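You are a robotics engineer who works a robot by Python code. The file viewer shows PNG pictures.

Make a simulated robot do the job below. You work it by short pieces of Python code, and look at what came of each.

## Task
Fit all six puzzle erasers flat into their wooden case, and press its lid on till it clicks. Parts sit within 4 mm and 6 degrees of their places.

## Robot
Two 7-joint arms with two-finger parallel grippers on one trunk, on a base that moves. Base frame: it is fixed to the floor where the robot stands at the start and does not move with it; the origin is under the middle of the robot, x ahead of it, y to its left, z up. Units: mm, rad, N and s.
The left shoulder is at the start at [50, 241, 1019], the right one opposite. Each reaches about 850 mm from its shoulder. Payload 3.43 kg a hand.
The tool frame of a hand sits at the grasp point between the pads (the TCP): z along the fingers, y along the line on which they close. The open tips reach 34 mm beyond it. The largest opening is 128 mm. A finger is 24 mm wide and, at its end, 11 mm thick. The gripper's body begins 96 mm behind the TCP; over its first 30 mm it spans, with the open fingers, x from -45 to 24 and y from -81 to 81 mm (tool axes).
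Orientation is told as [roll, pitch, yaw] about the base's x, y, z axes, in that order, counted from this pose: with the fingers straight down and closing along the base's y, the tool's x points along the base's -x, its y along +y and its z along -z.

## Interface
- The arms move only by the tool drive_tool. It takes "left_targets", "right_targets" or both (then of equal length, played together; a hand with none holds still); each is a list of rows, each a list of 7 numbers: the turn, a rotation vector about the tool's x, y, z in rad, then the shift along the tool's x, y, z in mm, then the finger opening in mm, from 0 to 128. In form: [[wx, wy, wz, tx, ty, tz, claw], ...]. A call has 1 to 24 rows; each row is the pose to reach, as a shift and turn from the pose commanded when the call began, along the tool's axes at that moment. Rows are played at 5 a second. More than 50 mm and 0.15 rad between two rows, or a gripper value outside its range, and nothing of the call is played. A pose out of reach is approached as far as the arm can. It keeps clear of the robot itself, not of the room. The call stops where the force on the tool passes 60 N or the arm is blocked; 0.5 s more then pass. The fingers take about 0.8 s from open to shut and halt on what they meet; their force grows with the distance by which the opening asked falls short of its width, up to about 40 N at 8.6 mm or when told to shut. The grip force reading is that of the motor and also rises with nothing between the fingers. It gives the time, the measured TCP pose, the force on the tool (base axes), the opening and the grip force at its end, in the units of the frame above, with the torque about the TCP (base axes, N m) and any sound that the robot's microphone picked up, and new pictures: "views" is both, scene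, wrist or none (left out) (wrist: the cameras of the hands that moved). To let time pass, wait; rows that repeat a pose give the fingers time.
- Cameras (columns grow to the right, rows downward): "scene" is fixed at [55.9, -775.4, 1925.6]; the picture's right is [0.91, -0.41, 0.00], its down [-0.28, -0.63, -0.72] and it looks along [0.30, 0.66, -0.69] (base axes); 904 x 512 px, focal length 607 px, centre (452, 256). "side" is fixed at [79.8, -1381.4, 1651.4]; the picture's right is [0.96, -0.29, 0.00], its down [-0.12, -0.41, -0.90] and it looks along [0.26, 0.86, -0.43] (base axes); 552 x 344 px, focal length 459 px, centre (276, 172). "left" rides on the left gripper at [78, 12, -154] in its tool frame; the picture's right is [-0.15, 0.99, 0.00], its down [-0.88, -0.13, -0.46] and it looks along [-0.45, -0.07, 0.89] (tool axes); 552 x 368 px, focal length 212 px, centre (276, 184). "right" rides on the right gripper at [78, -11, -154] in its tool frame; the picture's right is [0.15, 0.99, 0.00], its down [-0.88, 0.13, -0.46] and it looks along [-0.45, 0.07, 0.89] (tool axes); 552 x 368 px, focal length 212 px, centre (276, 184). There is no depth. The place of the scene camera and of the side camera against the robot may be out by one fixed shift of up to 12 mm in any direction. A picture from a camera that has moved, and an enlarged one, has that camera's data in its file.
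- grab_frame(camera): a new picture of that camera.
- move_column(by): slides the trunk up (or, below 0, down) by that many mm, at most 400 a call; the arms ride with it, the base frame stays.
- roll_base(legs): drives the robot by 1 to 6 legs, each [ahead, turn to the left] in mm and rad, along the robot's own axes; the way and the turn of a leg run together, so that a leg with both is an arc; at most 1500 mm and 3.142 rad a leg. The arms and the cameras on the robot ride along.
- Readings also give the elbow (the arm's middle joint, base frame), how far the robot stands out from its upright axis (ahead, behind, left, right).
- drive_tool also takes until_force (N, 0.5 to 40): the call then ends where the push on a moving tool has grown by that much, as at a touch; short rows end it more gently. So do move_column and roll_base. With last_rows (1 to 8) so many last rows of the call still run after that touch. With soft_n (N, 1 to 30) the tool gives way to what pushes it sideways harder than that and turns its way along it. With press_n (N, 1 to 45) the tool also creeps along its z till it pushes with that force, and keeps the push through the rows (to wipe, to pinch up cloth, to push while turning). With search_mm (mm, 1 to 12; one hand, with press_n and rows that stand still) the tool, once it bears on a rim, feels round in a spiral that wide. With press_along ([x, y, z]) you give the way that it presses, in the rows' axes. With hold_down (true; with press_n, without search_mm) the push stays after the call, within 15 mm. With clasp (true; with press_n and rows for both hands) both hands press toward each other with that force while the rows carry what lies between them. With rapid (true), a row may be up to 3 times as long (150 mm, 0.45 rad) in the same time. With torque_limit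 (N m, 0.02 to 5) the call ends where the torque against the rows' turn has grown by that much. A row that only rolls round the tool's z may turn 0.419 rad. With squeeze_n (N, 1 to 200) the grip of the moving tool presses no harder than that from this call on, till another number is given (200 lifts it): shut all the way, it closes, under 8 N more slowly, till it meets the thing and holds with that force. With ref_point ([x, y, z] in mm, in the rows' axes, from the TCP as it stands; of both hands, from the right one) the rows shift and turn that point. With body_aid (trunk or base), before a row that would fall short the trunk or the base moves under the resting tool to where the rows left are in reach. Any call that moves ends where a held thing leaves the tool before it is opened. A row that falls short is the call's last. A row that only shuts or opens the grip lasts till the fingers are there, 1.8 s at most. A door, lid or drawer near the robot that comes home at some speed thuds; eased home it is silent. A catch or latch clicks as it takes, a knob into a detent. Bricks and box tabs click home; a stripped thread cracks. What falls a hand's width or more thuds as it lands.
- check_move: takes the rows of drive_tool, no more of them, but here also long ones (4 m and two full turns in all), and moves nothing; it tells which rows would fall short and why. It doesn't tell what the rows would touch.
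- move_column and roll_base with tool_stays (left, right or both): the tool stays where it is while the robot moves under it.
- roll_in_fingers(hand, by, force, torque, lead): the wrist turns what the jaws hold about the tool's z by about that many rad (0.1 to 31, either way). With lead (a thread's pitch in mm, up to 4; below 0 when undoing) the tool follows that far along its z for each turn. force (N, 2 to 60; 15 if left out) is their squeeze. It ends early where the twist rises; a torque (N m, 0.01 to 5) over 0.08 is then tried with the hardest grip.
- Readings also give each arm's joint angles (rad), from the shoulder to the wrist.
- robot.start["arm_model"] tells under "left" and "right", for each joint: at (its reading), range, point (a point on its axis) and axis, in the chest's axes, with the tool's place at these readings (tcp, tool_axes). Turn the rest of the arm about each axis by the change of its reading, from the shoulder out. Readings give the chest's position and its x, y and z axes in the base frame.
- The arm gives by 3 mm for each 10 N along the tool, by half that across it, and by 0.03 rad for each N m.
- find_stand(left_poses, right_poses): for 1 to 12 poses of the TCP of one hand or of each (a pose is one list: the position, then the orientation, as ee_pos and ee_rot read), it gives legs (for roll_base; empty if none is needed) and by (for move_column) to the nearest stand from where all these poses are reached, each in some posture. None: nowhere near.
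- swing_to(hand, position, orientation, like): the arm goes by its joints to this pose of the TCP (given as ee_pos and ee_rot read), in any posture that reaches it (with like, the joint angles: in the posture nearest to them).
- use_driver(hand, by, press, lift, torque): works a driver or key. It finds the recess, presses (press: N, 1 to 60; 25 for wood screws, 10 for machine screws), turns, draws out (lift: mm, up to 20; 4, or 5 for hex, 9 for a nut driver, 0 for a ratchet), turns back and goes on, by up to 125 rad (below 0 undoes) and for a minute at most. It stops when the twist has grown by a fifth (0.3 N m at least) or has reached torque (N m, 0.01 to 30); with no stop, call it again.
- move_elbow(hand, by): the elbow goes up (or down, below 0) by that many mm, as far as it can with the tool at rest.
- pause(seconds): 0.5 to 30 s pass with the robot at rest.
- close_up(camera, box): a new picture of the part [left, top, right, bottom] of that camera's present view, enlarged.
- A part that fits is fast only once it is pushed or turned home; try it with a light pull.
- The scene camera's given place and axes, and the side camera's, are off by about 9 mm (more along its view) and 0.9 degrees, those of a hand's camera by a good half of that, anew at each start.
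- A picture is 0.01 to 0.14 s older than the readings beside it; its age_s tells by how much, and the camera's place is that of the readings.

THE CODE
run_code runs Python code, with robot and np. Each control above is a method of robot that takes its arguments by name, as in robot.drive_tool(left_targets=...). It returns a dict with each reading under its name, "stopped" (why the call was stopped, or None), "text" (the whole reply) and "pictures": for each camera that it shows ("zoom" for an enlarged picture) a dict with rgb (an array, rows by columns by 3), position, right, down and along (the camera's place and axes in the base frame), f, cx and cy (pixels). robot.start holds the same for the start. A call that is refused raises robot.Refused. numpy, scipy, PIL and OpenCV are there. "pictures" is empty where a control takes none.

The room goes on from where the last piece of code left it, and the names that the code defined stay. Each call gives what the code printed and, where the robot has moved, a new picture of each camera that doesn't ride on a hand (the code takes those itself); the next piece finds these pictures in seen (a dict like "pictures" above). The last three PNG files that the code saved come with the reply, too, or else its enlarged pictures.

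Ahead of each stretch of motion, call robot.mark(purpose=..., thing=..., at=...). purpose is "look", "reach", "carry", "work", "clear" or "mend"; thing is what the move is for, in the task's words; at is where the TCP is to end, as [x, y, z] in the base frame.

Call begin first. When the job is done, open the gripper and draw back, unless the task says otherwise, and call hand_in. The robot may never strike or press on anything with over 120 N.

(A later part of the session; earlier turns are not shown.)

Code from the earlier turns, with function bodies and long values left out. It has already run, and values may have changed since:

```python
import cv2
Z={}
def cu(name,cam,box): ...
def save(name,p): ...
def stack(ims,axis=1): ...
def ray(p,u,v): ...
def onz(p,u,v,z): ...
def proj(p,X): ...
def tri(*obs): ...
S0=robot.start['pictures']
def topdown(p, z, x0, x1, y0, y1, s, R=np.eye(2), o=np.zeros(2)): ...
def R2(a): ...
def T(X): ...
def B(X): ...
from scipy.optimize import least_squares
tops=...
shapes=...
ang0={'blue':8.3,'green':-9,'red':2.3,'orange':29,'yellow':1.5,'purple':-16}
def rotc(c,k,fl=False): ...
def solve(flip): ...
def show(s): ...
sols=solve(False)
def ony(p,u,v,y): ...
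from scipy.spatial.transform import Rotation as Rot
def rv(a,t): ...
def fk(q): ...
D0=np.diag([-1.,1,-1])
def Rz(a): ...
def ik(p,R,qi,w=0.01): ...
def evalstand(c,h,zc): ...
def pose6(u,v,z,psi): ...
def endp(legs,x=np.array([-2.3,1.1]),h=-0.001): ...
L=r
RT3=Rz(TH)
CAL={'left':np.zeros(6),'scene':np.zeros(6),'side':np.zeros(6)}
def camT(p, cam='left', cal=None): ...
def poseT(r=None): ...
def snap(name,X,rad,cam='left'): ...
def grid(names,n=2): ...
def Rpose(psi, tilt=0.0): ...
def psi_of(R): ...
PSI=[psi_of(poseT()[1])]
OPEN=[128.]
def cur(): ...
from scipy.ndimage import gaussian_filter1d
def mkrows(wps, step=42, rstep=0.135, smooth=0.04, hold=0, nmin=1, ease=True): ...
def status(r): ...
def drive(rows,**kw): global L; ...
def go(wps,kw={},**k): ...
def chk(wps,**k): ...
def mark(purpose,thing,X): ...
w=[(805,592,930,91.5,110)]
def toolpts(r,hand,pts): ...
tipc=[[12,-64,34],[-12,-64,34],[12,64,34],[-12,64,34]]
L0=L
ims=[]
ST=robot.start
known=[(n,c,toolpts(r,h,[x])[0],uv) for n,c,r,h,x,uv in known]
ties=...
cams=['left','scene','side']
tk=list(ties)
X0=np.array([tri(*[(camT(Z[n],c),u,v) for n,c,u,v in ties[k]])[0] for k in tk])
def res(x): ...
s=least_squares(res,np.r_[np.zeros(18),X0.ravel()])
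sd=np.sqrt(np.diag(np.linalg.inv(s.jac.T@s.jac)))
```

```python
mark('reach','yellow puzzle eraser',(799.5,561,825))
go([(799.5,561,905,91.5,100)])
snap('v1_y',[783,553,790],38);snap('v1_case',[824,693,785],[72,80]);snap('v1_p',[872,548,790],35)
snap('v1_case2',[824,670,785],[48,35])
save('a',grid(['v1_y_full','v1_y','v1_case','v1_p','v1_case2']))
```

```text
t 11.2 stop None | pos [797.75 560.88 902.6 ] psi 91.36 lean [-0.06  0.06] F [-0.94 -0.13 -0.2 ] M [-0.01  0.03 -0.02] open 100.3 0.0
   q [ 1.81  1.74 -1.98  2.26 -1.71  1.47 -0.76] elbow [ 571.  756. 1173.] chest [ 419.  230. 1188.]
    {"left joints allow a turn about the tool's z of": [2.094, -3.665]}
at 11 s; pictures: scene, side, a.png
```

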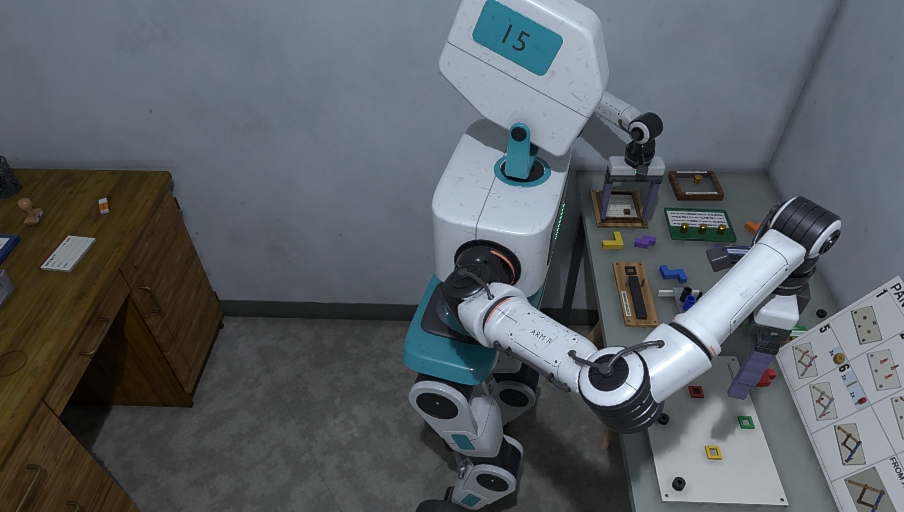

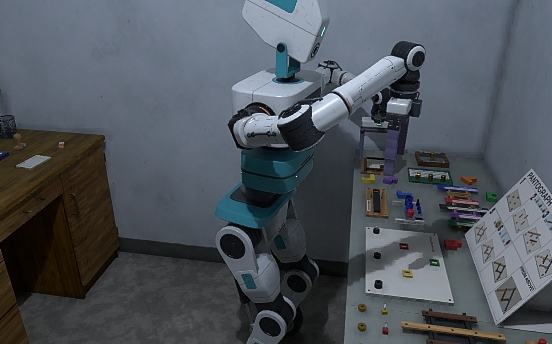

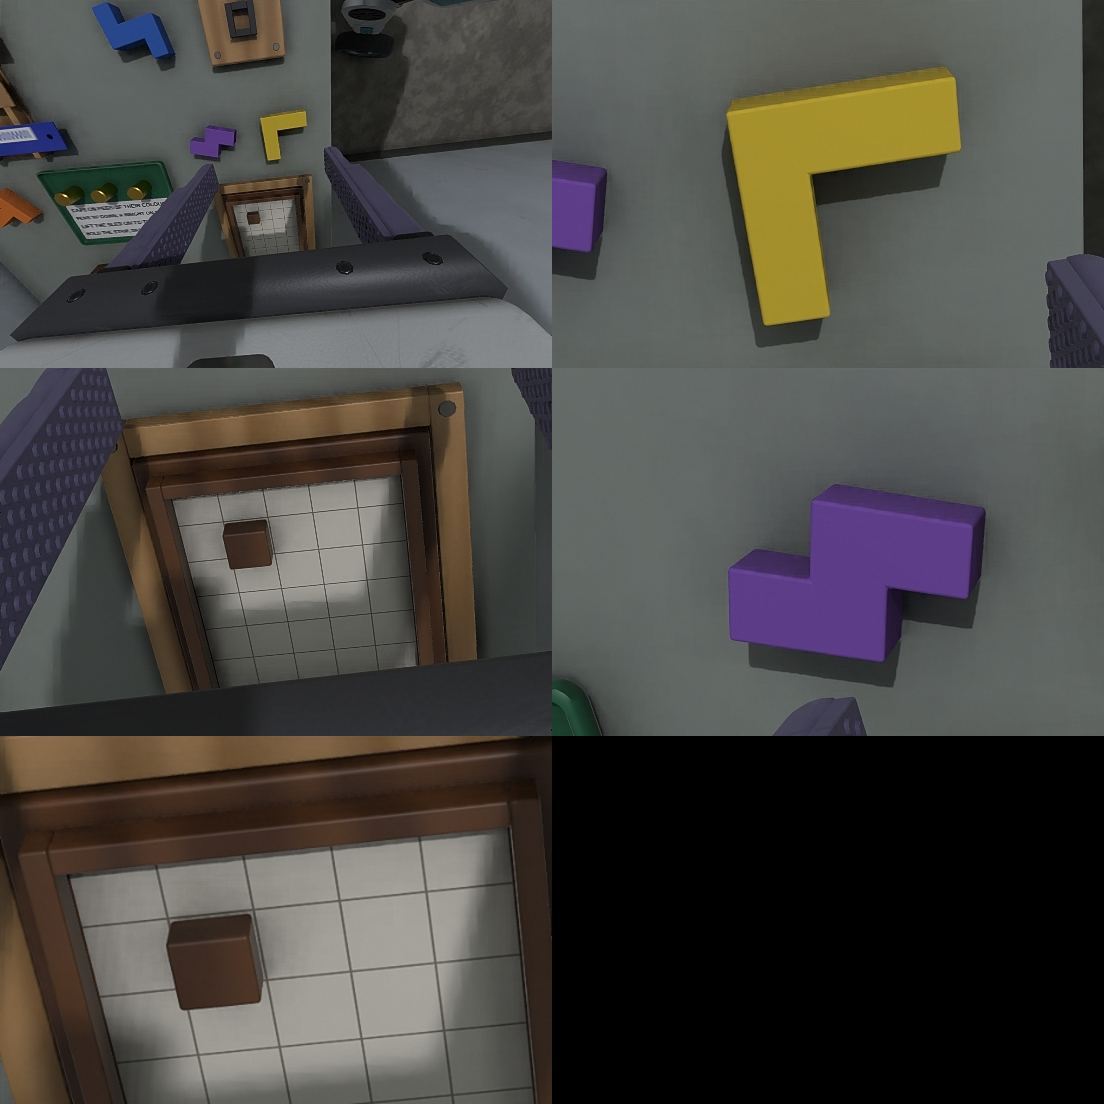

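```python
G=dict(P=18.2,g=0.5,H=17.,zt=780.,cu=823.7,cv=692.5,ca=0.,zf=786.)
HUE={'yellow':53,'purple':270,'blue':220,'orange':24,'red':358,'green':137}
def outline(name,P=None,g=None):
    P=P or G['P'];g=G['g'] if g is None else g
    cs=set(shapes[name]);E={}
    for x,y in cs:
        if (x,y-1) not in cs:E[(x,y)]=(x+1,y)
        if (x+1,y) not in cs:E[(x+1,y)]=(x+1,y+1)
        if (x,y+1) not in cs:E[(x+1,y+1)]=(x,y+1)
        if (x-1,y) not in cs:E[(x,y+1)]=(x,y)
    a=min(E);V=[a]
    while E[V[-1]]!=a:V.append(E[V[-1]])
    V=np.array(V,float);d1=V-np.roll(V,1,0);d2=np.roll(V,-1,0)-V;k=np.abs(d1-d2).sum(1)>0
    nin=lambda d:np.c_[-d[:,1],d[:,0]]
    return (V[k]-.5-np.mean(shapes[name],0))*P+g*(nin(d1[k])+nin(d2[k]))
def pverts(name,pose,g=G):
    # pose: u,v,deg,zbottom[,rx,ry]
    V=outline(name,g['P'],g['g']);n=len(V)
    X=np.r_[np.c_[V,np.full(n,0)],np.c_[V,np.full(n,-g['H'])]]@Rz(np.radians(pose[2])).T
    if len(pose)>4: X=X@Rot.from_rotvec(np.radians([pose[4],pose[5],0])).as_matrix().T
    return X+[pose[0],pose[1],pose[3]+g['H']]
def cmask(rgb,name):
    h=cv2.cvtColor(cv2.GaussianBlur(rgb,(0,0),.7).astype(np.float32)/255,cv2.COLOR_RGB2HSV)
    tol={'orange':9,'red':9,'purple':11}.get(name,14);sm={'orange':.68,'purple':.45}.get(name,.5)
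    return (np.abs((h[...,0]-HUE[name]+180)%360-180)<tol)&(h[...,1]>sm)&(h[...,2]>.06)
def samp(img,pts): return cv2.remap(img,(pts[...,0]-.5).astype(np.float32),(pts[...,1]-.5).astype(np.float32),cv2.INTER_LINEAR)
def fingermask(p,c):
    m=np.zeros(p['rgb'].shape[:2],np.uint8)
    if p.get('cam')!='left': return m
    P,R=p['pose'];o=p['open']/2
    boxes=[((-13.5,13.5),(s*(o-.5),s*(o+13)),(-90,35)) for s in(-1,1)]+[((-14,14),(s*o,s*(o+19)),(-90,2)) for s in(-1,1)]+[((-24,24),(-70,70),(-110,-95))]
    for b in boxes:
        X=np.array([[x,y,z] for x in b[0] for y in b[1] for z in b[2]])@R.T+P
        cv2.fillConvexPoly(m,cv2.convexHull(proj(c,X).astype(np.int32)),1)
    return m
def pmask(c,X):
    n=len(X)//2;uv=proj(c,X);m=np.zeros(c['rgb'].shape[:2],np.uint8)
    for f in [list(range(n))]+[[i,(i+1)%n,n+(i+1)%n,n+i] for i in range(n)]: cv2.fillPoly(m,[np.round((uv[f]-.5)*16).astype(np.int32)],1,shift=4)
    return m
def meas_piece(p,cam,name,pose,rad=3.,occ=None,toponly=False):
    c=camT(p,cam);X=pverts(name,pose);n=len(X)//2;uv=proj(c,X);m=pmask(c,X);Hh,W=m.shape
    sc=c['f']/((X.mean(0)-c['position'])@c['along']);fm=fingermask(p,c)
    if occ is not None: fm=fm|occ
    cm=cmask(p['rgb'],name).astype(np.float32);img=p['rgb'].astype(np.float32);out=[]
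    ed=[(i,(i+1)%n) for i in range(n)]
    if not toponly: ed+=[(n+i,n+(i+1)%n) for i in range(n)]+[(i,n+i) for i in range(n)]
    for a,b in ed:
        l=np.linalg.norm(uv[b]-uv[a])
        if l<4*sc: continue
        t=(uv[b]-uv[a])/l;nn=np.array([t[1],-t[0]])
        for s_ in np.arange(1.5*sc,l-1.5*sc,1.5*sc):
            q=uv[a]+t*s_
            if not(8<q[0]<W-8 and 8<q[1]<Hh-8): continue
            i1=m[int(q[1]+3*nn[1]),int(q[0]+3*nn[0])];i2=m[int(q[1]-3*nn[1]),int(q[0]-3*nn[0])]
            if i1==i2: continue
            no=nn if i2 else -nn
            if fm[int(q[1]),int(q[0])] or fm[int(q[1]+5*no[1]),int(q[0]+5*no[0])]: continue
            ts=np.arange(-rad*sc-4,rad*sc+4,.25);pts=(q+ts[:,None]*no)[None]
            pm=samp(cm,pts)[0]>.5;k=np.where(pm[16:-17]&~pm[17:-16])[0]+16
            if not len(k): continue
            k=k[np.argmin(np.abs(ts[k]))]
            pr=samp(img,pts)[0];gr=np.linalg.norm(gaussian_filter1d(pr,3,axis=0,order=1),axis=1)
            k=k-10+np.argmax(gr[k-10:k+11]);out.append((a,b,*(q+ts[k]*no),sc))
    return np.array(out).reshape(-1,5)
def lres(uv,M):
    a=uv[M[:,0].astype(int)];b=uv[M[:,1].astype(int)];t=b-a;t/=np.linalg.norm(t,axis=1)[:,None];d=M[:,2:4]-a
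    return (d[:,0]*t[:,1]-d[:,1]*t[:,0])/M[:,4]
def casept(x,y,z,g=G): return np.r_[R2(np.radians(g['ca']))@[x,y]+[g['cu'],g['cv']],z]
def gverts(g=G):
    P=g['P'];o=[]
    for i in range(1,5): o+=[casept((i-2.5)*P,s*3*P,g['zf'],g) for s in(-1,1)]
    for j in range(1,6): o+=[casept(s*2.5*P,(j-3)*P,g['zf'],g) for s in(-1,1)]
    return np.array(o)
def meas_grid(p,cam,rad=3.):
    c=camT(p,cam);X=gverts();img=p['rgb'].astype(np.float32);Hh,W=img.shape[:2];out=[]
    for a in range(0,len(X),2):
        nc=6 if a<8 else 5;e=proj(c,X[a:a+2]);t=(e[1]-e[0]);t/=np.linalg.norm(t);no=np.array([t[1],-t[0]])
        for s_ in [k+f for k in range(nc) for f in(.2,.35,.5,.65,.8)]:
            Q=X[a]+(X[a+1]-X[a])*s_/nc;q=proj(c,Q)[0];sc=c['f']/((Q-c['position'])@c['along'])
            if not(12<q[0]<W-12 and 12<q[1]<Hh-12): continue
            ts=np.arange(-rad*sc-5,rad*sc+5,.25)
            pr=samp(img,q+ts[None,:,None]*no+np.linspace(-sc,sc,7)[:,None,None]*t).mean(0)
            y=np.log(pr.mean(1)+3);d2=gaussian_filter1d(y-y.mean(),4,order=2)*16;k=17+np.argmax(d2[17:-17])
            A,Bb=pr[k-16],pr[k+16];sat=lambda v:(v.max()-v.min())/(v.max()+1)
            if d2[k]<.012 or max(sat(A),sat(Bb))>.2 or min(A.mean(),Bb.mean())<45 or abs(y[k-16]-y[k+16])>.15 or y[k]>min(y[k-16],y[k+16])-.04: continue
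            out.append((a,a+1,*(q+ts[k]*no),sc))
    return np.array(out).reshape(-1,5)
PP={}
for k,(p,t,b) in tops.items():
    Pp=np.array([onz(camT(p,'scene'),u,v,797)[:2] for u,v in t]);V=outline(k)@R2(np.radians(ang0[k]-1.5)).T
    PP[k]=np.r_[Pp.mean(0)-V.mean(0),ang0[k]-1.5]
obs=[('case','scene','grid'),('s_case','side','grid'),('v0_case','left','grid'),('v1_case','left','grid'),('v1_case2','left','grid'),
('yp','scene','yellow'),('yp','scene','purple'),('s_case','side','yellow'),('s_case','side','purple'),('blue','scene','blue'),('red','scene','red'),('green','scene','green'),('orange','scene','orange'),
('v0_yp','left','yellow'),('v0_yp','left','purple'),('v0_blue','left','blue'),('v0_or','left','orange'),('v0_red','left','red'),('v1_y','left','yellow'),('v1_p','left','purple')]
snap('v1_b',[*PP['blue'][:2],790],35);snap('v1_o',[*PP['orange'][:2],790],35);obs+=[('v1_b','left','blue'),('v1_o','left','orange')]
GK=list(G)
def BA(rad,usefing=False,verbose=True):
    Ms=[meas_grid(Z[n],c,rad) if o=='grid' else meas_piece(Z[n],c,o,[*PP[o],G['zt']],rad) for n,c,o in obs]
    pk=list(PP);views=sorted({n.split('_')[0] for n,c,o in obs if c=='left'})
    def unpack(x):
        cal={c:x[6*i:6*i+6] for i,c in enumerate(cams)};g=dict(zip(GK,x[18:26]));pp=dict(zip(pk,x[26:44].reshape(-1,3)));return cal,g,pp,dict(zip(views,x[44:].reshape(-1,6)))
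    def f(x,sep=False):
        cal,g,pp,vw=unpack(x);o_=[];XV={o:pverts(o,[*pp[o],g['zt']],g) for o in pk};XV['grid']=gverts(g)
        for (n,c,o),M in zip(obs,Ms):
            k=camT(Z[n],c,cal[c]+(vw[n.split('_')[0]] if c=='left' else 0));o_.append(lres(proj(k,XV[o]),M)/(.2 if o=='grid' else .5))
        if sep: return o_
        for n,c,P,uv in known:
            if c=='left' and not usefing: continue
            k=camT(Z[n],c,cal[c]);d=(P-k['position'])@k['along'];o_.append((proj(k,P)[0]-uv)*d/k['f']/(1 if c=='left' else 2.))
        o_+=[cal['left']/[4,4,6,6,6,6],cal['scene']/12,cal['side']/12]+[v/[.1,.1,.1,.4,.4,.4] for v in vw.values()]
        return np.concatenate(o_)
    x0=np.r_[np.concatenate([CAL[c] for c in cams]),[G[k] for k in GK],np.concatenate([PP[k] for k in pk]),np.zeros(6*len(views))]
    s=least_squares(f,x0,loss='soft_l1',max_nfev=25,x_scale='jac');sd=np.sqrt(np.diag(np.linalg.pinv(s.jac.T@s.jac)))
    cal,g,pp,vw=unpack(s.x);CAL.update(cal);G.update(g);PP.update(pp)
    if verbose:
        print(s.x[:18].reshape(3,6),'sd',sd[:6]);print({k:(round(float(g[k]),2),round(float(e),2)) for k,e in zip(GK,sd[18:26])});print(pp);print(vw)
        print([(n,o,len(r_),round(float(np.sqrt(np.mean(r_**2)))*(.2 if o=='grid' else .5),2)) for (n,c,o),r_ in zip(obs,f(s.x,True)) if len(r_)])
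import time;t=time.time()
BA(4,verbose=False);BA(1.5);print(time.time()-t)
for n,c,P,uv in known[-4:]:
    k=camT(Z[n],c);d=(P-k['position'])@k['along'];print(n,(proj(k,P)[0]-uv)*d/k['f'])
```

```text
[[  5.83   3.21  -1.18   3.72  -4.09   8.73]
 [ -2.75 -10.69  -5.74 -15.16  -0.75  12.55]
 [  5.15  79.43  11.65  36.44  -1.1   -3.36]] sd [0.3  1.48 2.96 0.71 1.14 2.08]
{'P': (18.06, 0.02), 'g': (0.65, 0.02), 'H': (17.23, 0.07), 'zt': (788.62, 3.35), 'cu': (822.94, 0.73), 'cv': (694.12, 0.46), 'ca': (-0.62, 0.13), 'zf': (799.5, 3.36)}
{'blue': array([919.06, 428.65,   7.72]), 'green': array([1246.51,  476.76,   -9.14]), 'red': array([1041.8 ,  117.65,    2.06]), 'orange': array([1191.15,  609.63,   28.63]), 'yellow': array([787.54, 546.36,   0.8 ]), 'purple': array([870.99, 548.73, -16.81])}
{'v0': array([-0.  , -0.  ,  0.02, -0.43,  0.26, -0.19]), 'v1': array([ 0.  ,  0.01, -0.02,  0.48, -0.29,  0.23])}
[('case', 'grid', 209, 0.08), ('s_case', 'grid', 114, 0.5), ('v0_case', 'grid', 172, 0.04), ('v1_case', 'grid', 212, 0.05), ('v1_case2', 'grid', 131, 0.02), ('yp', 'yellow', 121, 0.2), ('yp', 'purple', 121, 0.29), ('s_case', 'yellow', 125, 0.5), ('s_case', 'purple', 69, 0.49), ('blue', 'blue', 126, 0.12), ('red', 'red', 110, 0.08), ('green', 'green', 116, 0.1), ('orange', 'orange', 120, 0.12), ('v0_yp', 'yellow', 175, 0.28), ('v0_yp', 'purple', 155, 0.35), ('v0_blue', 'blue', 135, 0.1), ('v0_or', 'orange', 130, 0.38), ('v0_red', 'red', 96, 0.09), ('v1_y', 'yellow', 140, 0.2), ('v1_p', 'purple', 65, 0.2), ('v1_b', 'blue', 76, 0.14), ('v1_o', 'orange', 48, 0.21)]
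5.649295806884766
fA [ 3.38 -1.56]
fA [ 3.68 -2.51]
fB [-3.19 -1.49]
fB [-2.53 -1.86]
at 11 s; pictures: 068_zoom.png, 070_zoom.png
```

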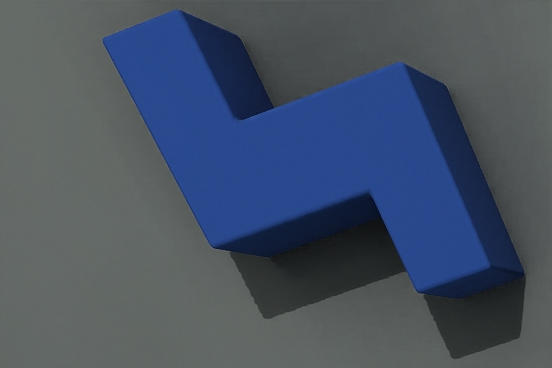

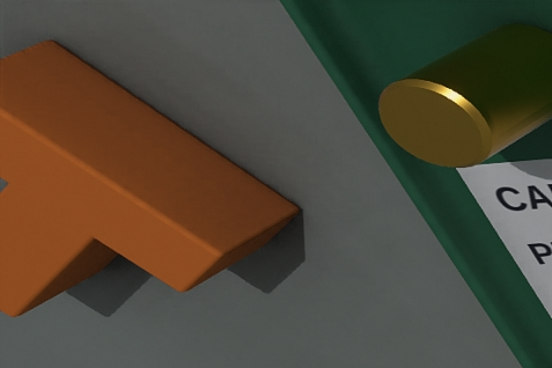

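```python
for i,c in enumerate(cams): CAL[c]=s.x[6*i:6*i+6].copy()
G.update(zt=780,zf=790,P=18.1)
obs_all=list(obs);obs=[o for o in obs_all if o[1]!='side']
BA(4,True,False);BA(2,True,False);BA(1.2,True)
for n,c,P,uv in known[-4:]:
    k=camT(Z[n],c);d=(P-k['position'])@k['along'];print(n,(proj(k,P)[0]-uv)*d/k['f'])
def line(im,a,b,col=(0,255,255),s=1): cv2.line(im,tuple(np.round((a*s-.5)*16).astype(int)),tuple(np.round((b*s-.5)*16).astype(int)),col,1,cv2.LINE_AA,4)
def overlay(n,cam,pcs=(),grid_=False,s=1,top=False):
    c=camT(Z[n],cam);im=cv2.resize(c['rgb'],None,fx=s,fy=s,interpolation=cv2.INTER_CUBIC)
    if grid_:
        uv=proj(c,gverts())
        for a in range(0,len(uv),2): line(im,uv[a],uv[a+1],(255,0,0),s)
    for name,pose in pcs:
        uv=proj(c,pverts(name,pose));m=len(uv)//2
        for i in range(m):
            line(im,uv[i],uv[(i+1)%m],s=s)
            if not top: line(im,uv[m+i],uv[m+(i+1)%m],(0,255,0),s)
    return im
pc=lambda *ns:[(k,[*PP[k],G['zt']]) for k in ns]
save('a',grid([overlay('v1_y','left',pc('yellow')),overlay('v1_p','left',pc('purple')),overlay('v0_yp','left',pc('yellow','purple'),True),overlay('v1_case2','left',(),True),overlay('s_case','side',pc('yellow','purple'),True)]))
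```

```text
[[  6.16  -0.18   5.68   2.77  -1.03   2.71]
 [  4.41  -2.1   -4.24 -14.64  -5.76   7.92]
 [ -0.23   3.13  11.36  -8.67   2.35  -1.  ]] sd [0.27 0.48 0.87 0.93 1.06 1.97]
{'P': (18.05, 0.02), 'g': (0.6, 0.02), 'H': (17.12, 0.08), 'zt': (780.35, 1.01), 'cu': (821.17, 0.67), 'cv': (694.36, 0.4), 'ca': (-0.22, 0.13), 'zf': (791.86, 1.03)}
{'blue': array([919.38, 429.81,   8.21]), 'green': array([1246.96,  480.15,   -8.78]), 'red': array([1044.38,  119.08,    2.48]), 'orange': array([1190.65,  612.87,   28.98]), 'yellow': array([786.88, 546.67,   1.31]), 'purple': array([870.46, 549.62, -16.37])}
{'v0': array([ 0.02, -0.01,  0.01, -0.47,  0.3 , -0.23]), 'v1': array([-0.  , -0.02, -0.01,  1.79, -0.23,  0.26])}
[('case', 'grid', 209, 0.07), ('v0_case', 'grid', 173, 0.04), ('v1_case', 'grid', 214, 0.05), ('v1_case2', 'grid', 131, 0.02), ('yp', 'yellow', 123, 0.18), ('yp', 'purple', 118, 0.28), ('blue', 'blue', 128, 0.13), ('red', 'red', 110, 0.09), ('green', 'green', 116, 0.13), ('orange', 'orange', 122, 0.11), ('v0_yp', 'yellow', 177, 0.19), ('v0_yp', 'purple', 158, 0.37), ('v0_blue', 'blue', 138, 0.12), ('v0_or', 'orange', 129, 0.39), ('v0_red', 'red', 109, 0.07), ('v1_y', 'yellow', 156, 0.19), ('v1_p', 'purple', 105, 0.17), ('v1_b', 'blue', 150, 0.1), ('v1_o', 'orange', 92, 0.2)]
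fA [-0.05  0.57]
fA [0.34 0.4 ]
fB [-1.86  0.8 ]
fB [-1.37  1.21]
at 11 s; pictures: a.png
```

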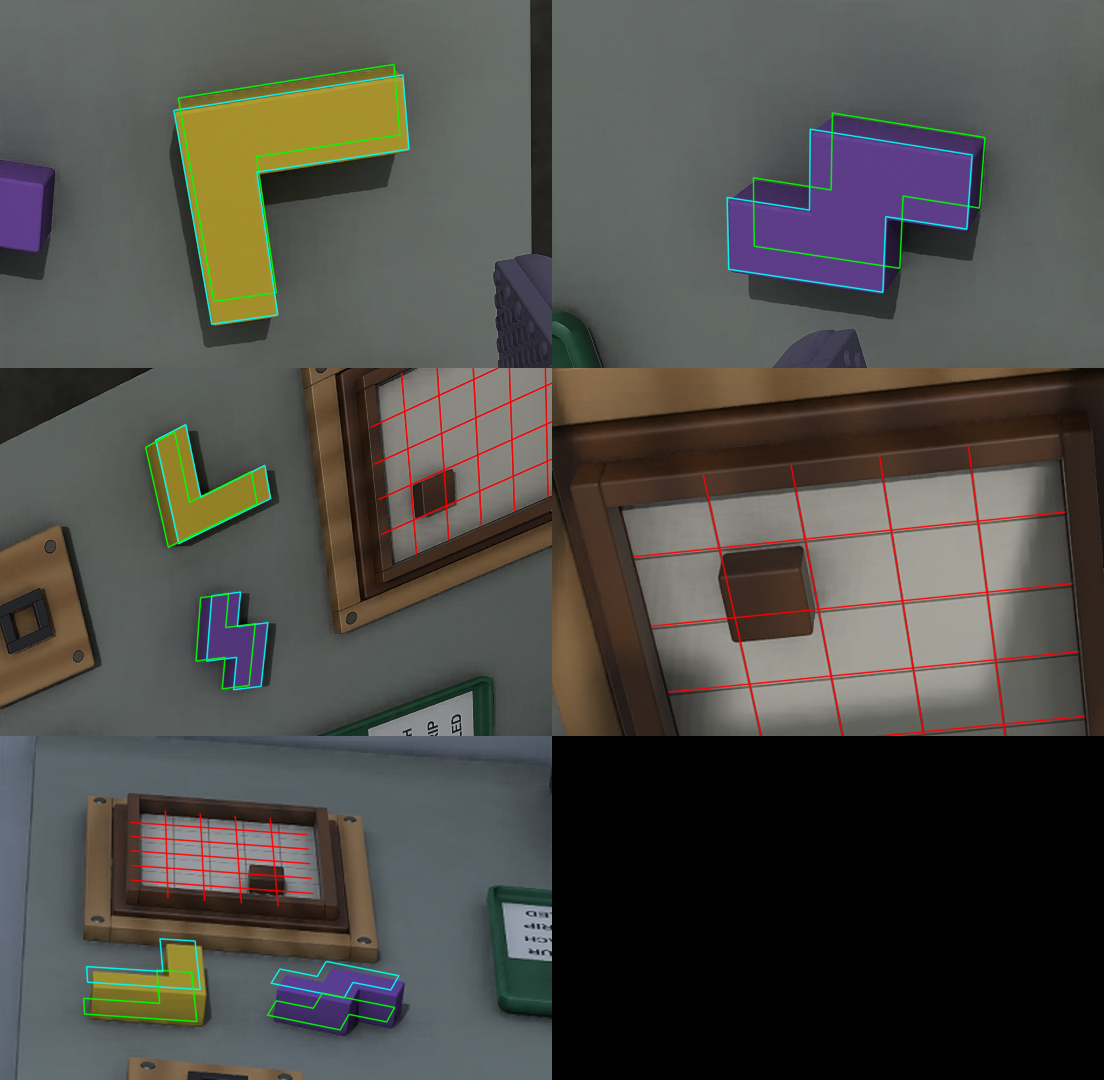

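```python
L1=L
def camintool(p,r,hand='left'):
    R=Rot.from_euler('xyz',r[hand+'_ee_rot']).as_matrix()@D0
    Rc=np.array([p['right'],p['down'],p['along']]).T
    return R.T@(np.array(p['position'])-r[hand+'_ee_pos']),1000*Rot.from_matrix(R.T@Rc).as_rotvec()
def fkworld(r):
    P,R,_=fk(np.array(r['left_joint angles']));C=np.array(r['chest axes']).T
    return C@P+r['chest position'],C@R
for p,r in[(S0['left'],ST),(Z['v0'],L0),(Z['v1_y'],L1),(Z['v1_o'],L1)]:
    print(camintool(p,r),p['position'],r['left_ee_pos'],fkworld(r)[0],1000*np.array(r['left_ee_rot']),1000*Rot.from_matrix(fkworld(r)[1]@D0).as_euler('xyz'))
    print(np.array([p['right'],p['down'],p['along']]).round(4).tolist())
print(L['text'])
```

```text
(array([  78.09,   11.71, -154.43]), array([-345.87, -404.59, 1683.37])) [ 329.4  179.8 1192.9] [407.8, 168.4, 1038.6] [ 407.77  168.81 1038.22] [ 2. -2.  0.] [ 1.46  0.1  -0.71]
[[0.1477, 0.989, 0.0004], [0.881, -0.1317, 0.4545], [0.4495, -0.0668, -0.8907]]
(array([  78.11,   12.57, -153.2 ]), array([-349.27, -406.31, 1683.01])) [ 845.1  -60.1 1363.4] [896.2, -120.5, 1210.2] [ 897.09 -120.41 1208.75] [   0.    0. -709.] [  -1.33   -1.46 -709.35]
[[0.7559, 0.6547, -0.0006], [0.583, -0.6727, 0.4558], [0.2979, -0.3449, -0.8901]]
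(array([  77.02,   10.48, -154.91]), array([-351.76, -406.07, 1681.49])) [ 922.2   80.8 1057.6] [964.2, 146.0, 902.6] [965.44 147.13 903.24] [   1.    1. 1132.] [  -0.61    0.73 1133.31]
[[-0.8336, 0.5523, 0.0016], [0.4922, 0.7415, 0.456], [0.2506, 0.3809, -0.89]]
(array([  77.02,   10.48, -154.91]), array([-351.76, -406.07, 1681.49])) [ 922.2   80.8 1057.6] [964.2, 146.0, 902.6] [965.44 147.13 903.24] [   1.    1. 1132.] [  -0.61    0.73 1133.31]
[[-0.8336, 0.5523, 0.0016], [0.4922, 0.7415, 0.456], [0.2506, 0.3809, -0.89]]
time_s: 11.2
left_ee_pos: [964.2, 146.0, 902.6]
left_ee_rot: [0.001, 0.001, 1.132]
left_ft_force: [-0.9, 0.3, -0.2]
left_torque: [0.0, 0.03, -0.02]
left_opening: 100.3
left_grasp_force: 0.0
left_joint angles: [1.815, 1.738, -1.977, 2.257, -1.707, 1.468, -0.764]
left_elbow: [847.8, 421.7, 1173.1]
right_ee_pos: [678.0, -449.6, 1188.8]
right_ee_rot: [-0.001, 0.0, -0.71]
right_ft_force: [0.2, 0.5, 0.2]
right_torque: [-0.01, 0.0, 0.01]
right_opening: 127.9
right_grasp_force: 0.1
right_joint angles: [1.977, 0.696, -1.393, 1.513, -1.255, 2.014, -2.224]
right_elbow: [414.7, -486.2, 1289.1]
left joints allow a turn about the tool's z of: [2.094, -3.665]
trunk travel left (down, up): [-360.0, 41.0]
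robot x, y, heading: [478.5, 18.9, -0.706]
stands out: [504.0, 280.0, 613.0, 492.0]
chest position: [477.6, 19.0, 1188.2]
chest axes: [[0.7584, -0.6518, 0.0001], [0.6518, 0.7584, 0.0], [-0.0001, 0.0001, 1.0]]
at 11 s; pictures: none, as the robot has not moved
```

```python
CAMP=np.array([78,11.7,-154.]);CAMR=Rot.from_rotvec(np.array([-349.3,-405.9,1682.7])/1000).as_matrix()
_pc={}
def poseT(r=None,parts=False):
    key=L['time_s']
    if key not in _pc:
        p=robot.grab_frame(camera='left')['pictures']['left']
        Rc=Rot.from_matrix(np.array([p['right'],p['down'],p['along']]).T).as_matrix()@CAMR.T
        a=(np.array(p['position'])-Rc@CAMP,Rc);b=fkworld(L);c=(np.array(L['left_ee_pos']),Rot.from_euler('xyz',L['left_ee_rot']).as_matrix()@D0)
        _pc[key]=[(RT3.T@x,RT3.T@R) for x,R in(a,b,c)]
    e=_pc[key]
    if parts: return e
    w=np.array([.5,.15,.35])
    return w@np.array([x for x,R in e]),Rot.from_matrix([R for x,R in e]).mean(w).as_matrix()
import inspect
def tocase(X): X=np.array(X);return np.r_[R2(-np.radians(G['ca']))@(X[:2]-[G['cu'],G['cv']]),X[2]-G['zf']]
c=camT(Z['case'],'scene')
print('far floor',[tocase(onz(c,*uv,G['zf'])) for uv in[(241,103),(567,108)]],'right floor',tocase(onz(c,625,325,G['zf'])))
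for h in(8,9,10,11,12):
    print(h,'far top in',tocase(onz(c,400,81.5,G['zf']+h))[1].round(2),'near top in',tocase(onz(c,460,345.5,G['zf']+h))[1].round(2),'far top out',tocase(onz(c,400,67,G['zf']+h))[1].round(2),'left in',tocase(onz(c,265,220,G['zf']+h))[0].round(2),'block',tocase(onz(c,482,257,G['zf']+h))[:2],tocase(onz(c,557,298,G['zf']+h))[:2])
def tdown(n,z,cam='left',ctr=None,half=(65,75),s=6,cal=None):
    c=camT(Z[n],cam,cal);o=np.array([G['cu'],G['cv']]) if ctr is None else np.array(ctr)
    return topdown(c,z,-half[0],half[0],-half[1],half[1],s,R2(np.radians(G['ca'])),o)
cu('cs1','scene',[598,205,645,228]);cu('cs2','side',[358,155,396,176])
save('a',grid(['cs1','cs2'],1))
print(poseT())
```

```text
far floor [array([-42.15,  54.24,   0.  ]), array([45.61, 54.66,  0.  ])] right floor [ 45.62 -35.15   0.  ]
8 far top in 54.76 near top in -53.93 far top out 61.04 left in -44.98 block [  9.74 -18.23] [ 26.6  -34.23]
9 far top in 53.5 near top in -55.09 far top out 59.78 left in -45.31 block [  9.37 -19.42] [ 26.21 -35.41]
10 far top in 52.25 near top in -56.26 far top out 58.51 left in -45.64 block [  8.99 -20.61] [ 25.82 -36.59]
11 far top in 50.99 near top in -57.42 far top out 57.25 left in -45.96 block [  8.62 -21.8 ] [ 25.42 -37.77]
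12 far top in 49.73 near top in -58.58 far top out 55.99 left in -46.29 block [  8.24 -23.  ] [ 25.03 -38.95]
(array([798.31, 561.76, 903.22]), array([[ 0.02, -1.  , -0.  ],
       [-1.  , -0.02, -0.  ],
       [ 0.  ,  0.  , -1.  ]]))
at 11 s; pictures: a.png
```

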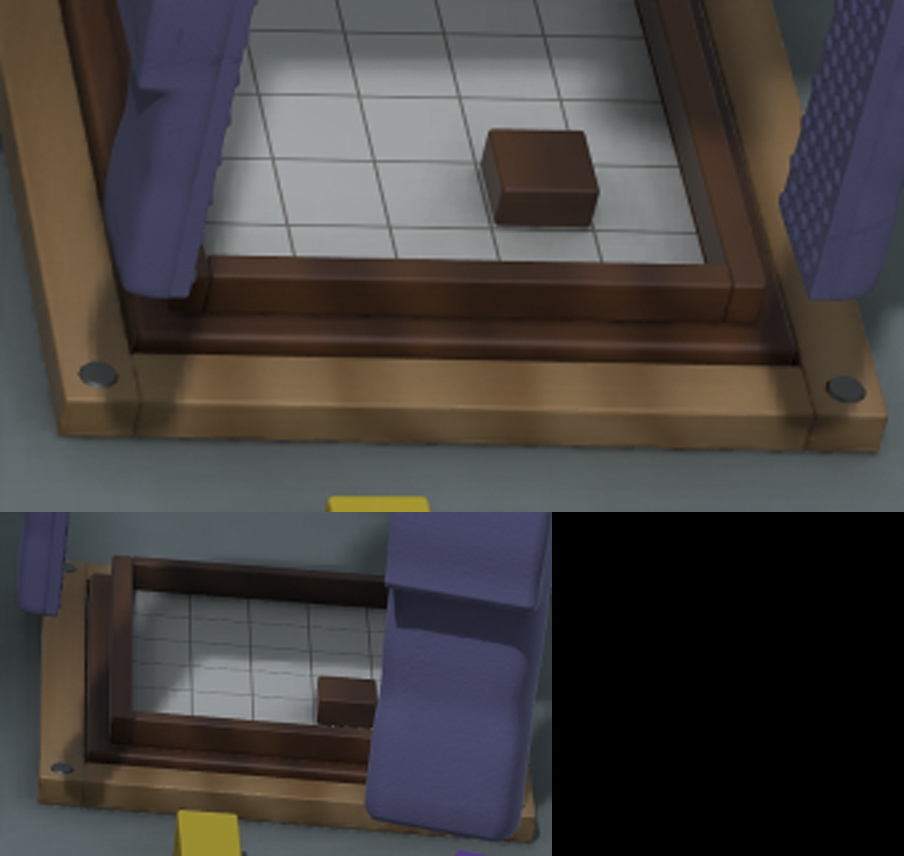

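```python
def fsnap(name):
    P,R=poseT();full=robot.grab_frame(camera='left')['pictures']['left'];c=camT(full);o=L['left_opening']/2
    for s_,n in((-1,'A'),(1,'B')):
        u,v=proj(c,P+R@[0,s_*o,34])[0];p=cu(name+n,'left',[int(u-24),int(v-17),int(u+24),int(v+17)]);p['open']=2*o
fsnap('f1')
def cellpt(name,cx,cy,pose=None):
    pose=PP[name] if pose is None else pose
    return pose[:2]+R2(np.radians(pose[2]))@((np.array([cx,cy])-np.mean(shapes[name],0))*G['P'])
def fit_table(n,name):
    pose=PP[name].copy()
    for rad in(5,2,1):
        M=meas_piece(Z[n],'left',name,[*pose,G['zt']],rad);c=camT(Z[n])
        s_=least_squares(lambda x:lres(proj(c,pverts(name,[*x,G['zt']])),M),pose,loss='soft_l1',f_scale=.3);pose=s_.x
    print(name,pose,len(M),'rms %.2f'%np.sqrt(np.mean(s_.fun**2)));return pose
py=fit_table('v1_y','yellow');g=cellpt('yellow',2,1.35,py);print(g)
go([(*g,G['zt']+17.1+34-7,90+py[2],36)],step=30)
fsnap('f2');snap('v2_y',[783,553,790],34);snap('v2_p',[872,548,790],35);snap('v2_case',[822,660,790],[55,35]);snap('sc2_y',[790,555,800],35,'scene');snap('sd2_y',[790,555,800],35,'side')
save('a',grid(['f1A','f1B','f2A','f2B']));save('b',grid(['v2_y','v2_case','sd2_y','v2_y_full']));save('c',Z['sc2_y'])
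```

```text
yellow [786.92 547.11   1.28] 155 rms 0.16
[797.45 560.89]
t 12.4 stop None | pos [798.08 560.84 823.2 ] psi 91.50 lean [ 0.19 -0.13] F [ 0.27 -0.09 -0.1 ] M [-0.01 -0.03  0.02] open 35.6 0.0
   q [ 1.64  1.64 -2.12  2.17 -1.87  1.18 -0.7 ] elbow [ 599.  752. 1176.] chest [ 419.  230. 1188.]
    {"left joints allow a turn about the tool's z of": [2.269, -3.665]}
at 12 s; pictures: scene, side, a.png, b.png, c.png
```

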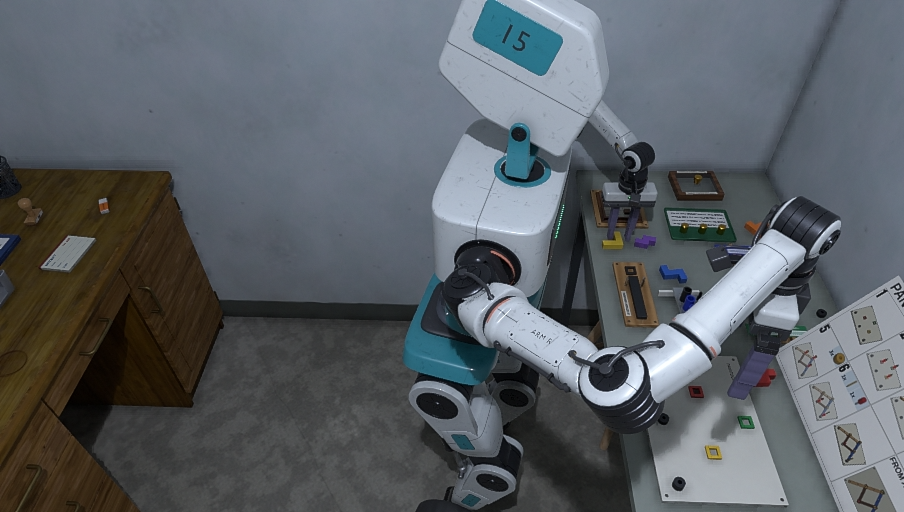

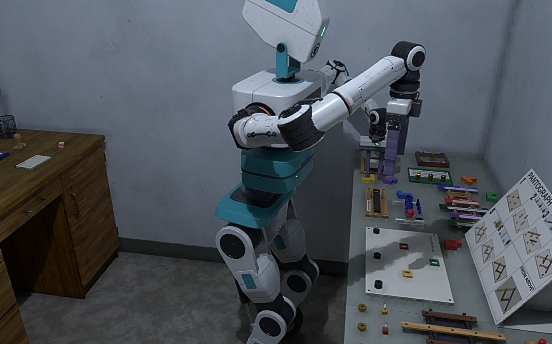

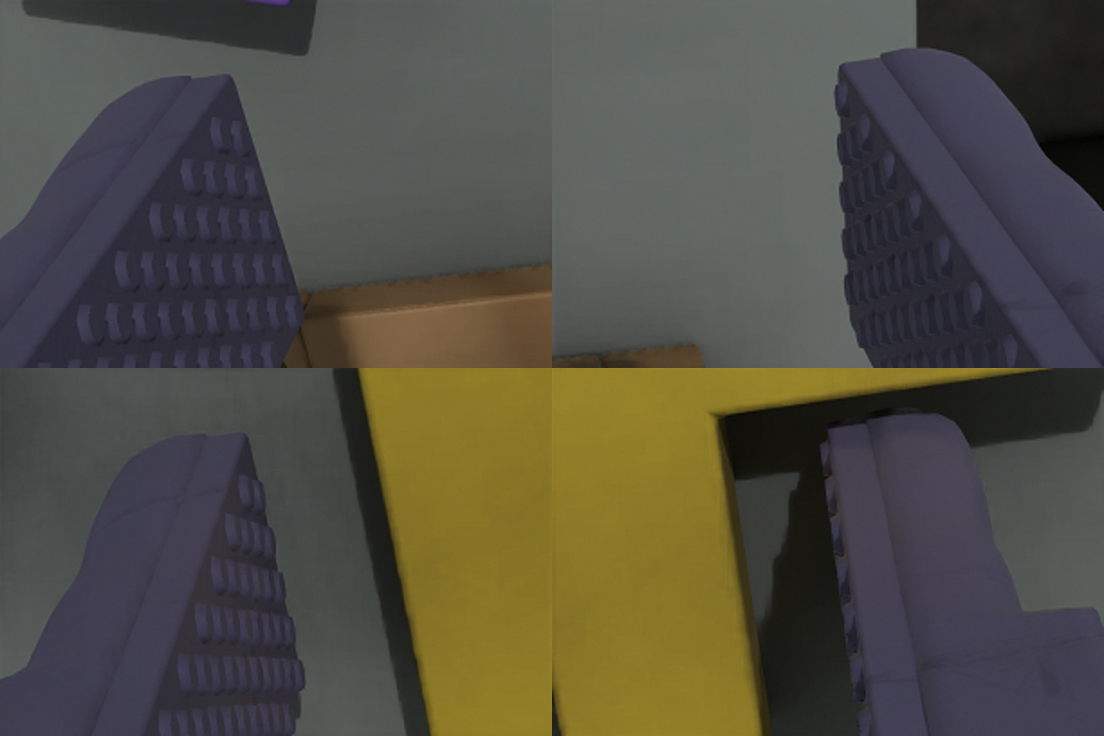

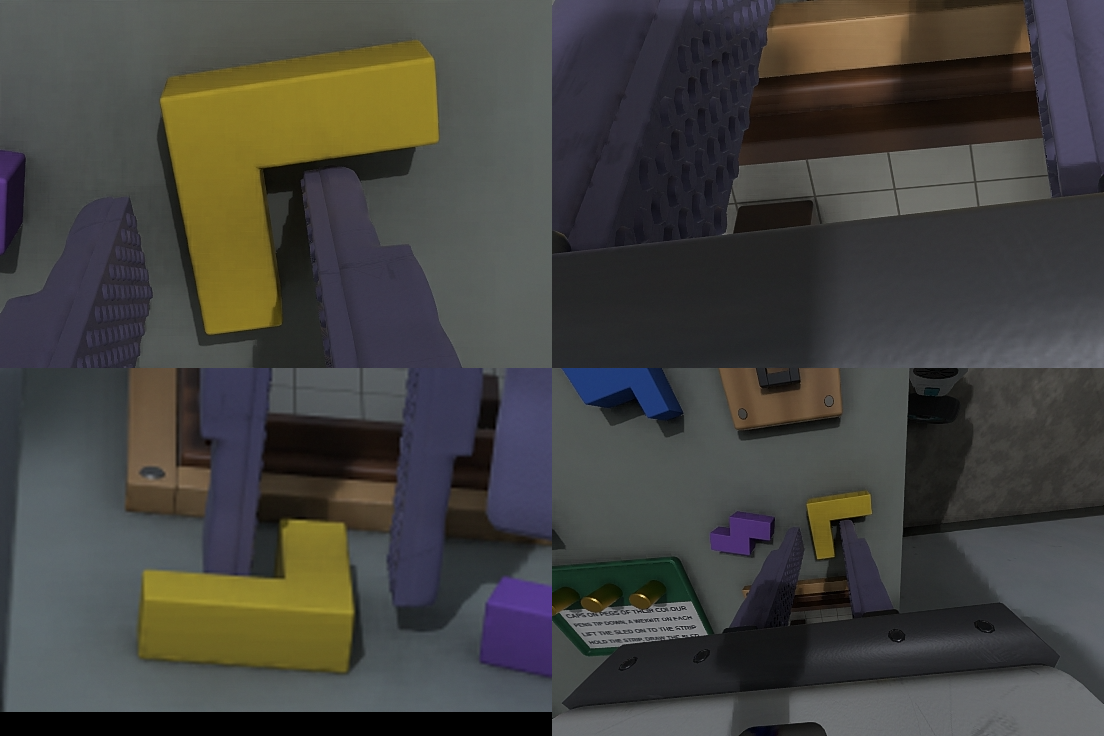

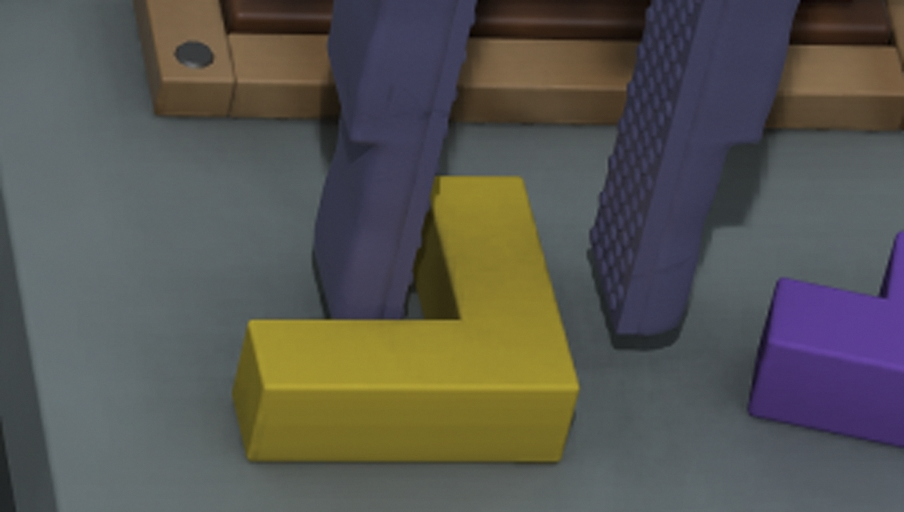

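```python
FO=[('fA',127.9,1,-1,(300,80)),('fB',127.9,1,1,(203,91)),('fA',127.9,-1,-1,(354,248)),('fB',127.9,-1,1,(202,270)),
('f1A',100.3,1,-1,(232,73)),('f1B',100.3,1,1,(287,63)),('f1A',100.3,-1,-1,(304,320)),('f1B',100.3,-1,1,(299,328)),('f2A',35.6,1,-1,(246,64)),('f2B',35.6,1,1,(276,59))]
G.update(Pg=18.0,fa=11.5,fb=0.8);GK=list(G)
def gverts(g=G):
    P=g['Pg'];o=[]
    for i in range(1,5): o+=[casept((i-2.5)*P,s*3*P,g['zf'],g) for s in(-1,1)]
    for j in range(1,6): o+=[casept(s*2.5*P,(j-3)*P,g['zf'],g) for s in(-1,1)]
    return np.array(o)
VS=np.array([.4,.4,.4,1.2,1.2,1.2]);VW={}
def BA(rad,verbose=True):
    Ms=[]
    for n,c,o in obs:
        k0=CAL[c].copy()
        if c=='left': CAL[c]=k0+VW.get(n.split('_')[0],0)
        Ms.append(meas_grid(Z[n],c,rad) if o=='grid' else meas_piece(Z[n],c,o,[*PP[o],G['zt']],rad));CAL[c]=k0
    pk=list(PP);views=sorted({n.split('_')[0] for n,c,o in obs if c=='left'});ng=18+len(GK)
    def unpack(x):
        cal={c:x[6*i:6*i+6] for i,c in enumerate(cams)};g=dict(zip(GK,x[18:ng]));pp=dict(zip(pk,x[ng:ng+18].reshape(-1,3)));return cal,g,pp,dict(zip(views,x[ng+18:].reshape(-1,6)))
    def f(x,sep=False):
        cal,g,pp,vw=unpack(x);o_=[];XV={o:pverts(o,[*pp[o],g['zt']],g) for o in pk};XV['grid']=gverts(g)
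        for (n,c,o),M in zip(obs,Ms):
            k=camT(Z[n],c,cal[c]+(vw[n.split('_')[0]] if c=='left' else 0));o_.append(lres(proj(k,XV[o]),M)/(.15 if o=='grid' else .6))
        if sep: return o_
        for n,c,P,uv in known[:-4]:
            k=camT(Z[n],c,cal[c]);d=(P-k['position'])@k['along'];o_.append((proj(k,P)[0]-uv)*d/k['f']/2.)
        Rc=CAMR@Rot.from_rotvec(cal['left'][3:]/1000).as_matrix();pc_=CAMP+CAMR@cal['left'][:3]
        for n,op,sx,sy,uv in FO:
            X=Rc.T@(np.array([sx*g['fa'],sy*(op/2+g['fb']),34])-pc_);p=Z[n]
            o_.append((X[:2]-(np.array(uv)-[p['cx'],p['cy']])*X[2]/p['f'])/(.15 if sx>0 else .4))
        o_+=[cal['left']/[4,4,6,6,6,6],cal['scene']/12,cal['side']/12]+[v/VS for v in vw.values()]
        return np.concatenate(o_)
    x0=np.r_[np.concatenate([CAL[c] for c in cams]),[G[k] for k in GK],np.concatenate([PP[k] for k in pk]),np.concatenate([VW.get(v,np.zeros(6)) for v in views])]
    s=least_squares(f,x0,loss='soft_l1',f_scale=1.5,max_nfev=25,x_scale='jac');sd=np.sqrt(np.diag(np.linalg.pinv(s.jac.T@s.jac)))
    cal,g,pp,vw=unpack(s.x);CAL.update(cal);G.update(g);PP.update(pp);VW.update(vw)
    if verbose:
        print(s.x[:18].reshape(3,6),'sd',sd[:6]);print({k:(round(float(g[k]),2),round(float(e),2)) for k,e in zip(GK,sd[18:ng])});print(pp);print(vw)
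        print([(n,o,len(r_),round(float(np.sqrt(np.mean(r_**2)))*(.15 if o=='grid' else .6),2)) for (n,c,o),r_ in zip(obs,f(s.x,True)) if len(r_)])
obs+=[('v2_y','left','yellow'),('v2_p','left','purple'),('v2_case','left','grid')]
BA(3,False);BA(1.2)
print(poseT(),poseT(parts=True)[0][0])
# per-piece size
for name in PP:
    oo=[(n,c) for n,c,o in obs if o==name];cs=[camT(Z[n],c,CAL[c]+(VW[n.split('_')[0]] if c=='left' else 0)) for n,c in oo]
    Ms=[meas_piece(Z[n],c,name,[*PP[name],G['zt']],2) for n,c in oo]
    s_=least_squares(lambda x:np.concatenate([lres(proj(c,pverts(name,[*x[:3],G['zt']],dict(P=x[3],g=x[4],H=x[5]))),M) for c,M in zip(cs,Ms)]),np.r_[PP[name],18,.6,17],loss='soft_l1',f_scale=.3)
    print(name,s_.x,np.sqrt(np.mean(s_.fun**2)))
```

```text
[[  6.06  -0.     6.15   3.09  -0.84   1.83]
 [  5.87  -1.79  -3.71 -14.84  -6.48   6.81]
 [ -0.44   3.4   10.95  -8.46   2.48  -1.11]] sd [0.19 0.24 0.54 1.07 0.9  1.04]
{'P': (18.05, 0.03), 'g': (0.61, 0.03), 'H': (17.13, 0.09), 'zt': (780.19, 0.72), 'cu': (821.02, 0.41), 'cv': (694.3, 0.49), 'ca': (-0.13, 0.07), 'zf': (791.65, 0.73), 'Pg': (18.05, 0.02), 'fa': (11.94, 0.13), 'fb': (0.88, 0.13)}
{'blue': array([919.54, 430.02,   8.28]), 'green': array([1246.98,  480.87,   -8.7 ]), 'red': array([1044.94,  119.65,    2.55]), 'orange': array([1190.47,  613.44,   29.1 ]), 'yellow': array([786.92, 546.6 ,   1.36]), 'purple': array([870.46, 549.7 , -16.27])}
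{'v0': array([ 0.23, -0.27,  0.07, -1.1 ,  0.95, -0.61]), 'v1': array([ 0.03, -0.22, -0.17,  1.8 , -0.11, -0.17]), 'v2': array([-0.25,  0.09, -0.06,  0.45, -1.  ,  0.74])}
[('case', 'grid', 209, 0.07), ('v0_case', 'grid', 173, 0.03), ('v1_case', 'grid', 215, 0.04), ('v1_case2', 'grid', 130, 0.02), ('yp', 'yellow', 123, 0.18), ('yp', 'purple', 119, 0.29), ('blue', 'blue', 128, 0.13), ('red', 'red', 110, 0.08), ('green', 'green', 116, 0.13), ('orange', 'orange', 122, 0.12), ('v0_yp', 'yellow', 175, 0.23), ('v0_yp', 'purple', 158, 0.35), ('v0_blue', 'blue', 137, 0.1), ('v0_or', 'orange', 131, 0.38), ('v0_red', 'red', 109, 0.06), ('v1_y', 'yellow', 156, 0.18), ('v1_p', 'purple', 106, 0.15), ('v1_b', 'blue', 153, 0.1), ('v1_o', 'orange', 93, 0.19), ('v2_y', 'yellow', 129, 0.2), ('v2_p', 'purple', 106, 0.13), ('v2_case', 'grid', 29, 0.02)]
(array([798.08, 560.84, 823.2 ]), array([[ 0.03, -1.  ,  0.  ],
       [-1.  , -0.03,  0.  ],
       [-0.  , -0.  , -1.  ]])) [798.15 561.05 823.37]
blue [919.54 430.03   8.31  18.01   0.57  17.16] 0.1429289237012898
green [1246.82  480.6    -8.68   18.1     0.74   17.59] 0.06441309375192455
red [1044.91  119.64    2.57   18.02    0.62   17.29] 0.0670045138355643
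orange [1190.46  613.42   29.03   18.09    0.73   17.22] 0.2516328613464772
yellow [786.98 546.71   1.34  18.06   0.51  16.63] 0.26177295528371214
purple [870.45 549.74 -16.3   18.08   0.62  17.02] 0.2777929355410794
at 12 s; pictures: none, as the robot has not moved
```

```python
SOL=sols[0]
def target(name):
    k,fl,cs=SOL[name];m=(np.mean(cs,0)-[2,2.5])*G['Pg']
    return np.r_[casept(*m,0)[:2],G['ca']+{0:0,3:-90}[k]]
def grip(op=0,sq=20):
    r=drive([[0,0,0,0,0,0,op]],squeeze_n=sq);status(r)
grip()
zg=poseT()[0][2]
snap('h_y0',[783,553,790],34)
tg=cellpt('yellow',2,1.35,target('yellow'));p0,R0,a0=cur()
dz=G['zf']-G['zt']
mark('carry','yellow puzzle eraser',(*tg,zg+dz))
go([(p0[0],p0[1],zg+38,a0,0),(tg[0]-8,tg[1]-15,zg+42,90+G['ca'],0),(*tg,zg+dz+14,90+G['ca'],0)],step=28,smooth=.06)
snap('h_y',[*target('yellow')[:2],810],34);snap('h_case',[G['cu'],G['cv'],G['zf']],[50,58])
save('a',grid(['h_y0','h_y','h_case','h_case_full']))
```

```text
t 13.8 stop None | pos [798.64 561.26 824.11] psi 91.44 lean [ 0.22 -0.13] F [-0.36 -0.4   0.  ] M [-0.01 -0.   -0.03] open 16.5 18.1
   q [ 1.64  1.64 -2.12  2.17 -1.87  1.19 -0.7 ] elbow [ 599.  752. 1176.] chest [ 419.  230. 1188.]
    {'left_mean force': [0.02, -0.06, 0.04], 'right_mean force': [-0.02, 0.19, 0.15], "left joints allow a turn about the tool's z of": [2.269, -3.665]}
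t 15.8 stop None | pos [857.93 674.41 849.65] psi 89.93 lean [-0.1  0. ] F [-0.27 -1.25  0.6 ] M [ 0.02 -0.01 -0.02] open 16.5 18.5
   q [ 1.73  1.7  -2.05  1.79 -1.66  1.27 -1.21] elbow [ 582.  754. 1175.] chest [ 419.  230. 1189.]
    {"left joints allow a turn about the tool's z of": [1.745, -4.189]}
at 16 s; pictures: scene, side, a.png
```

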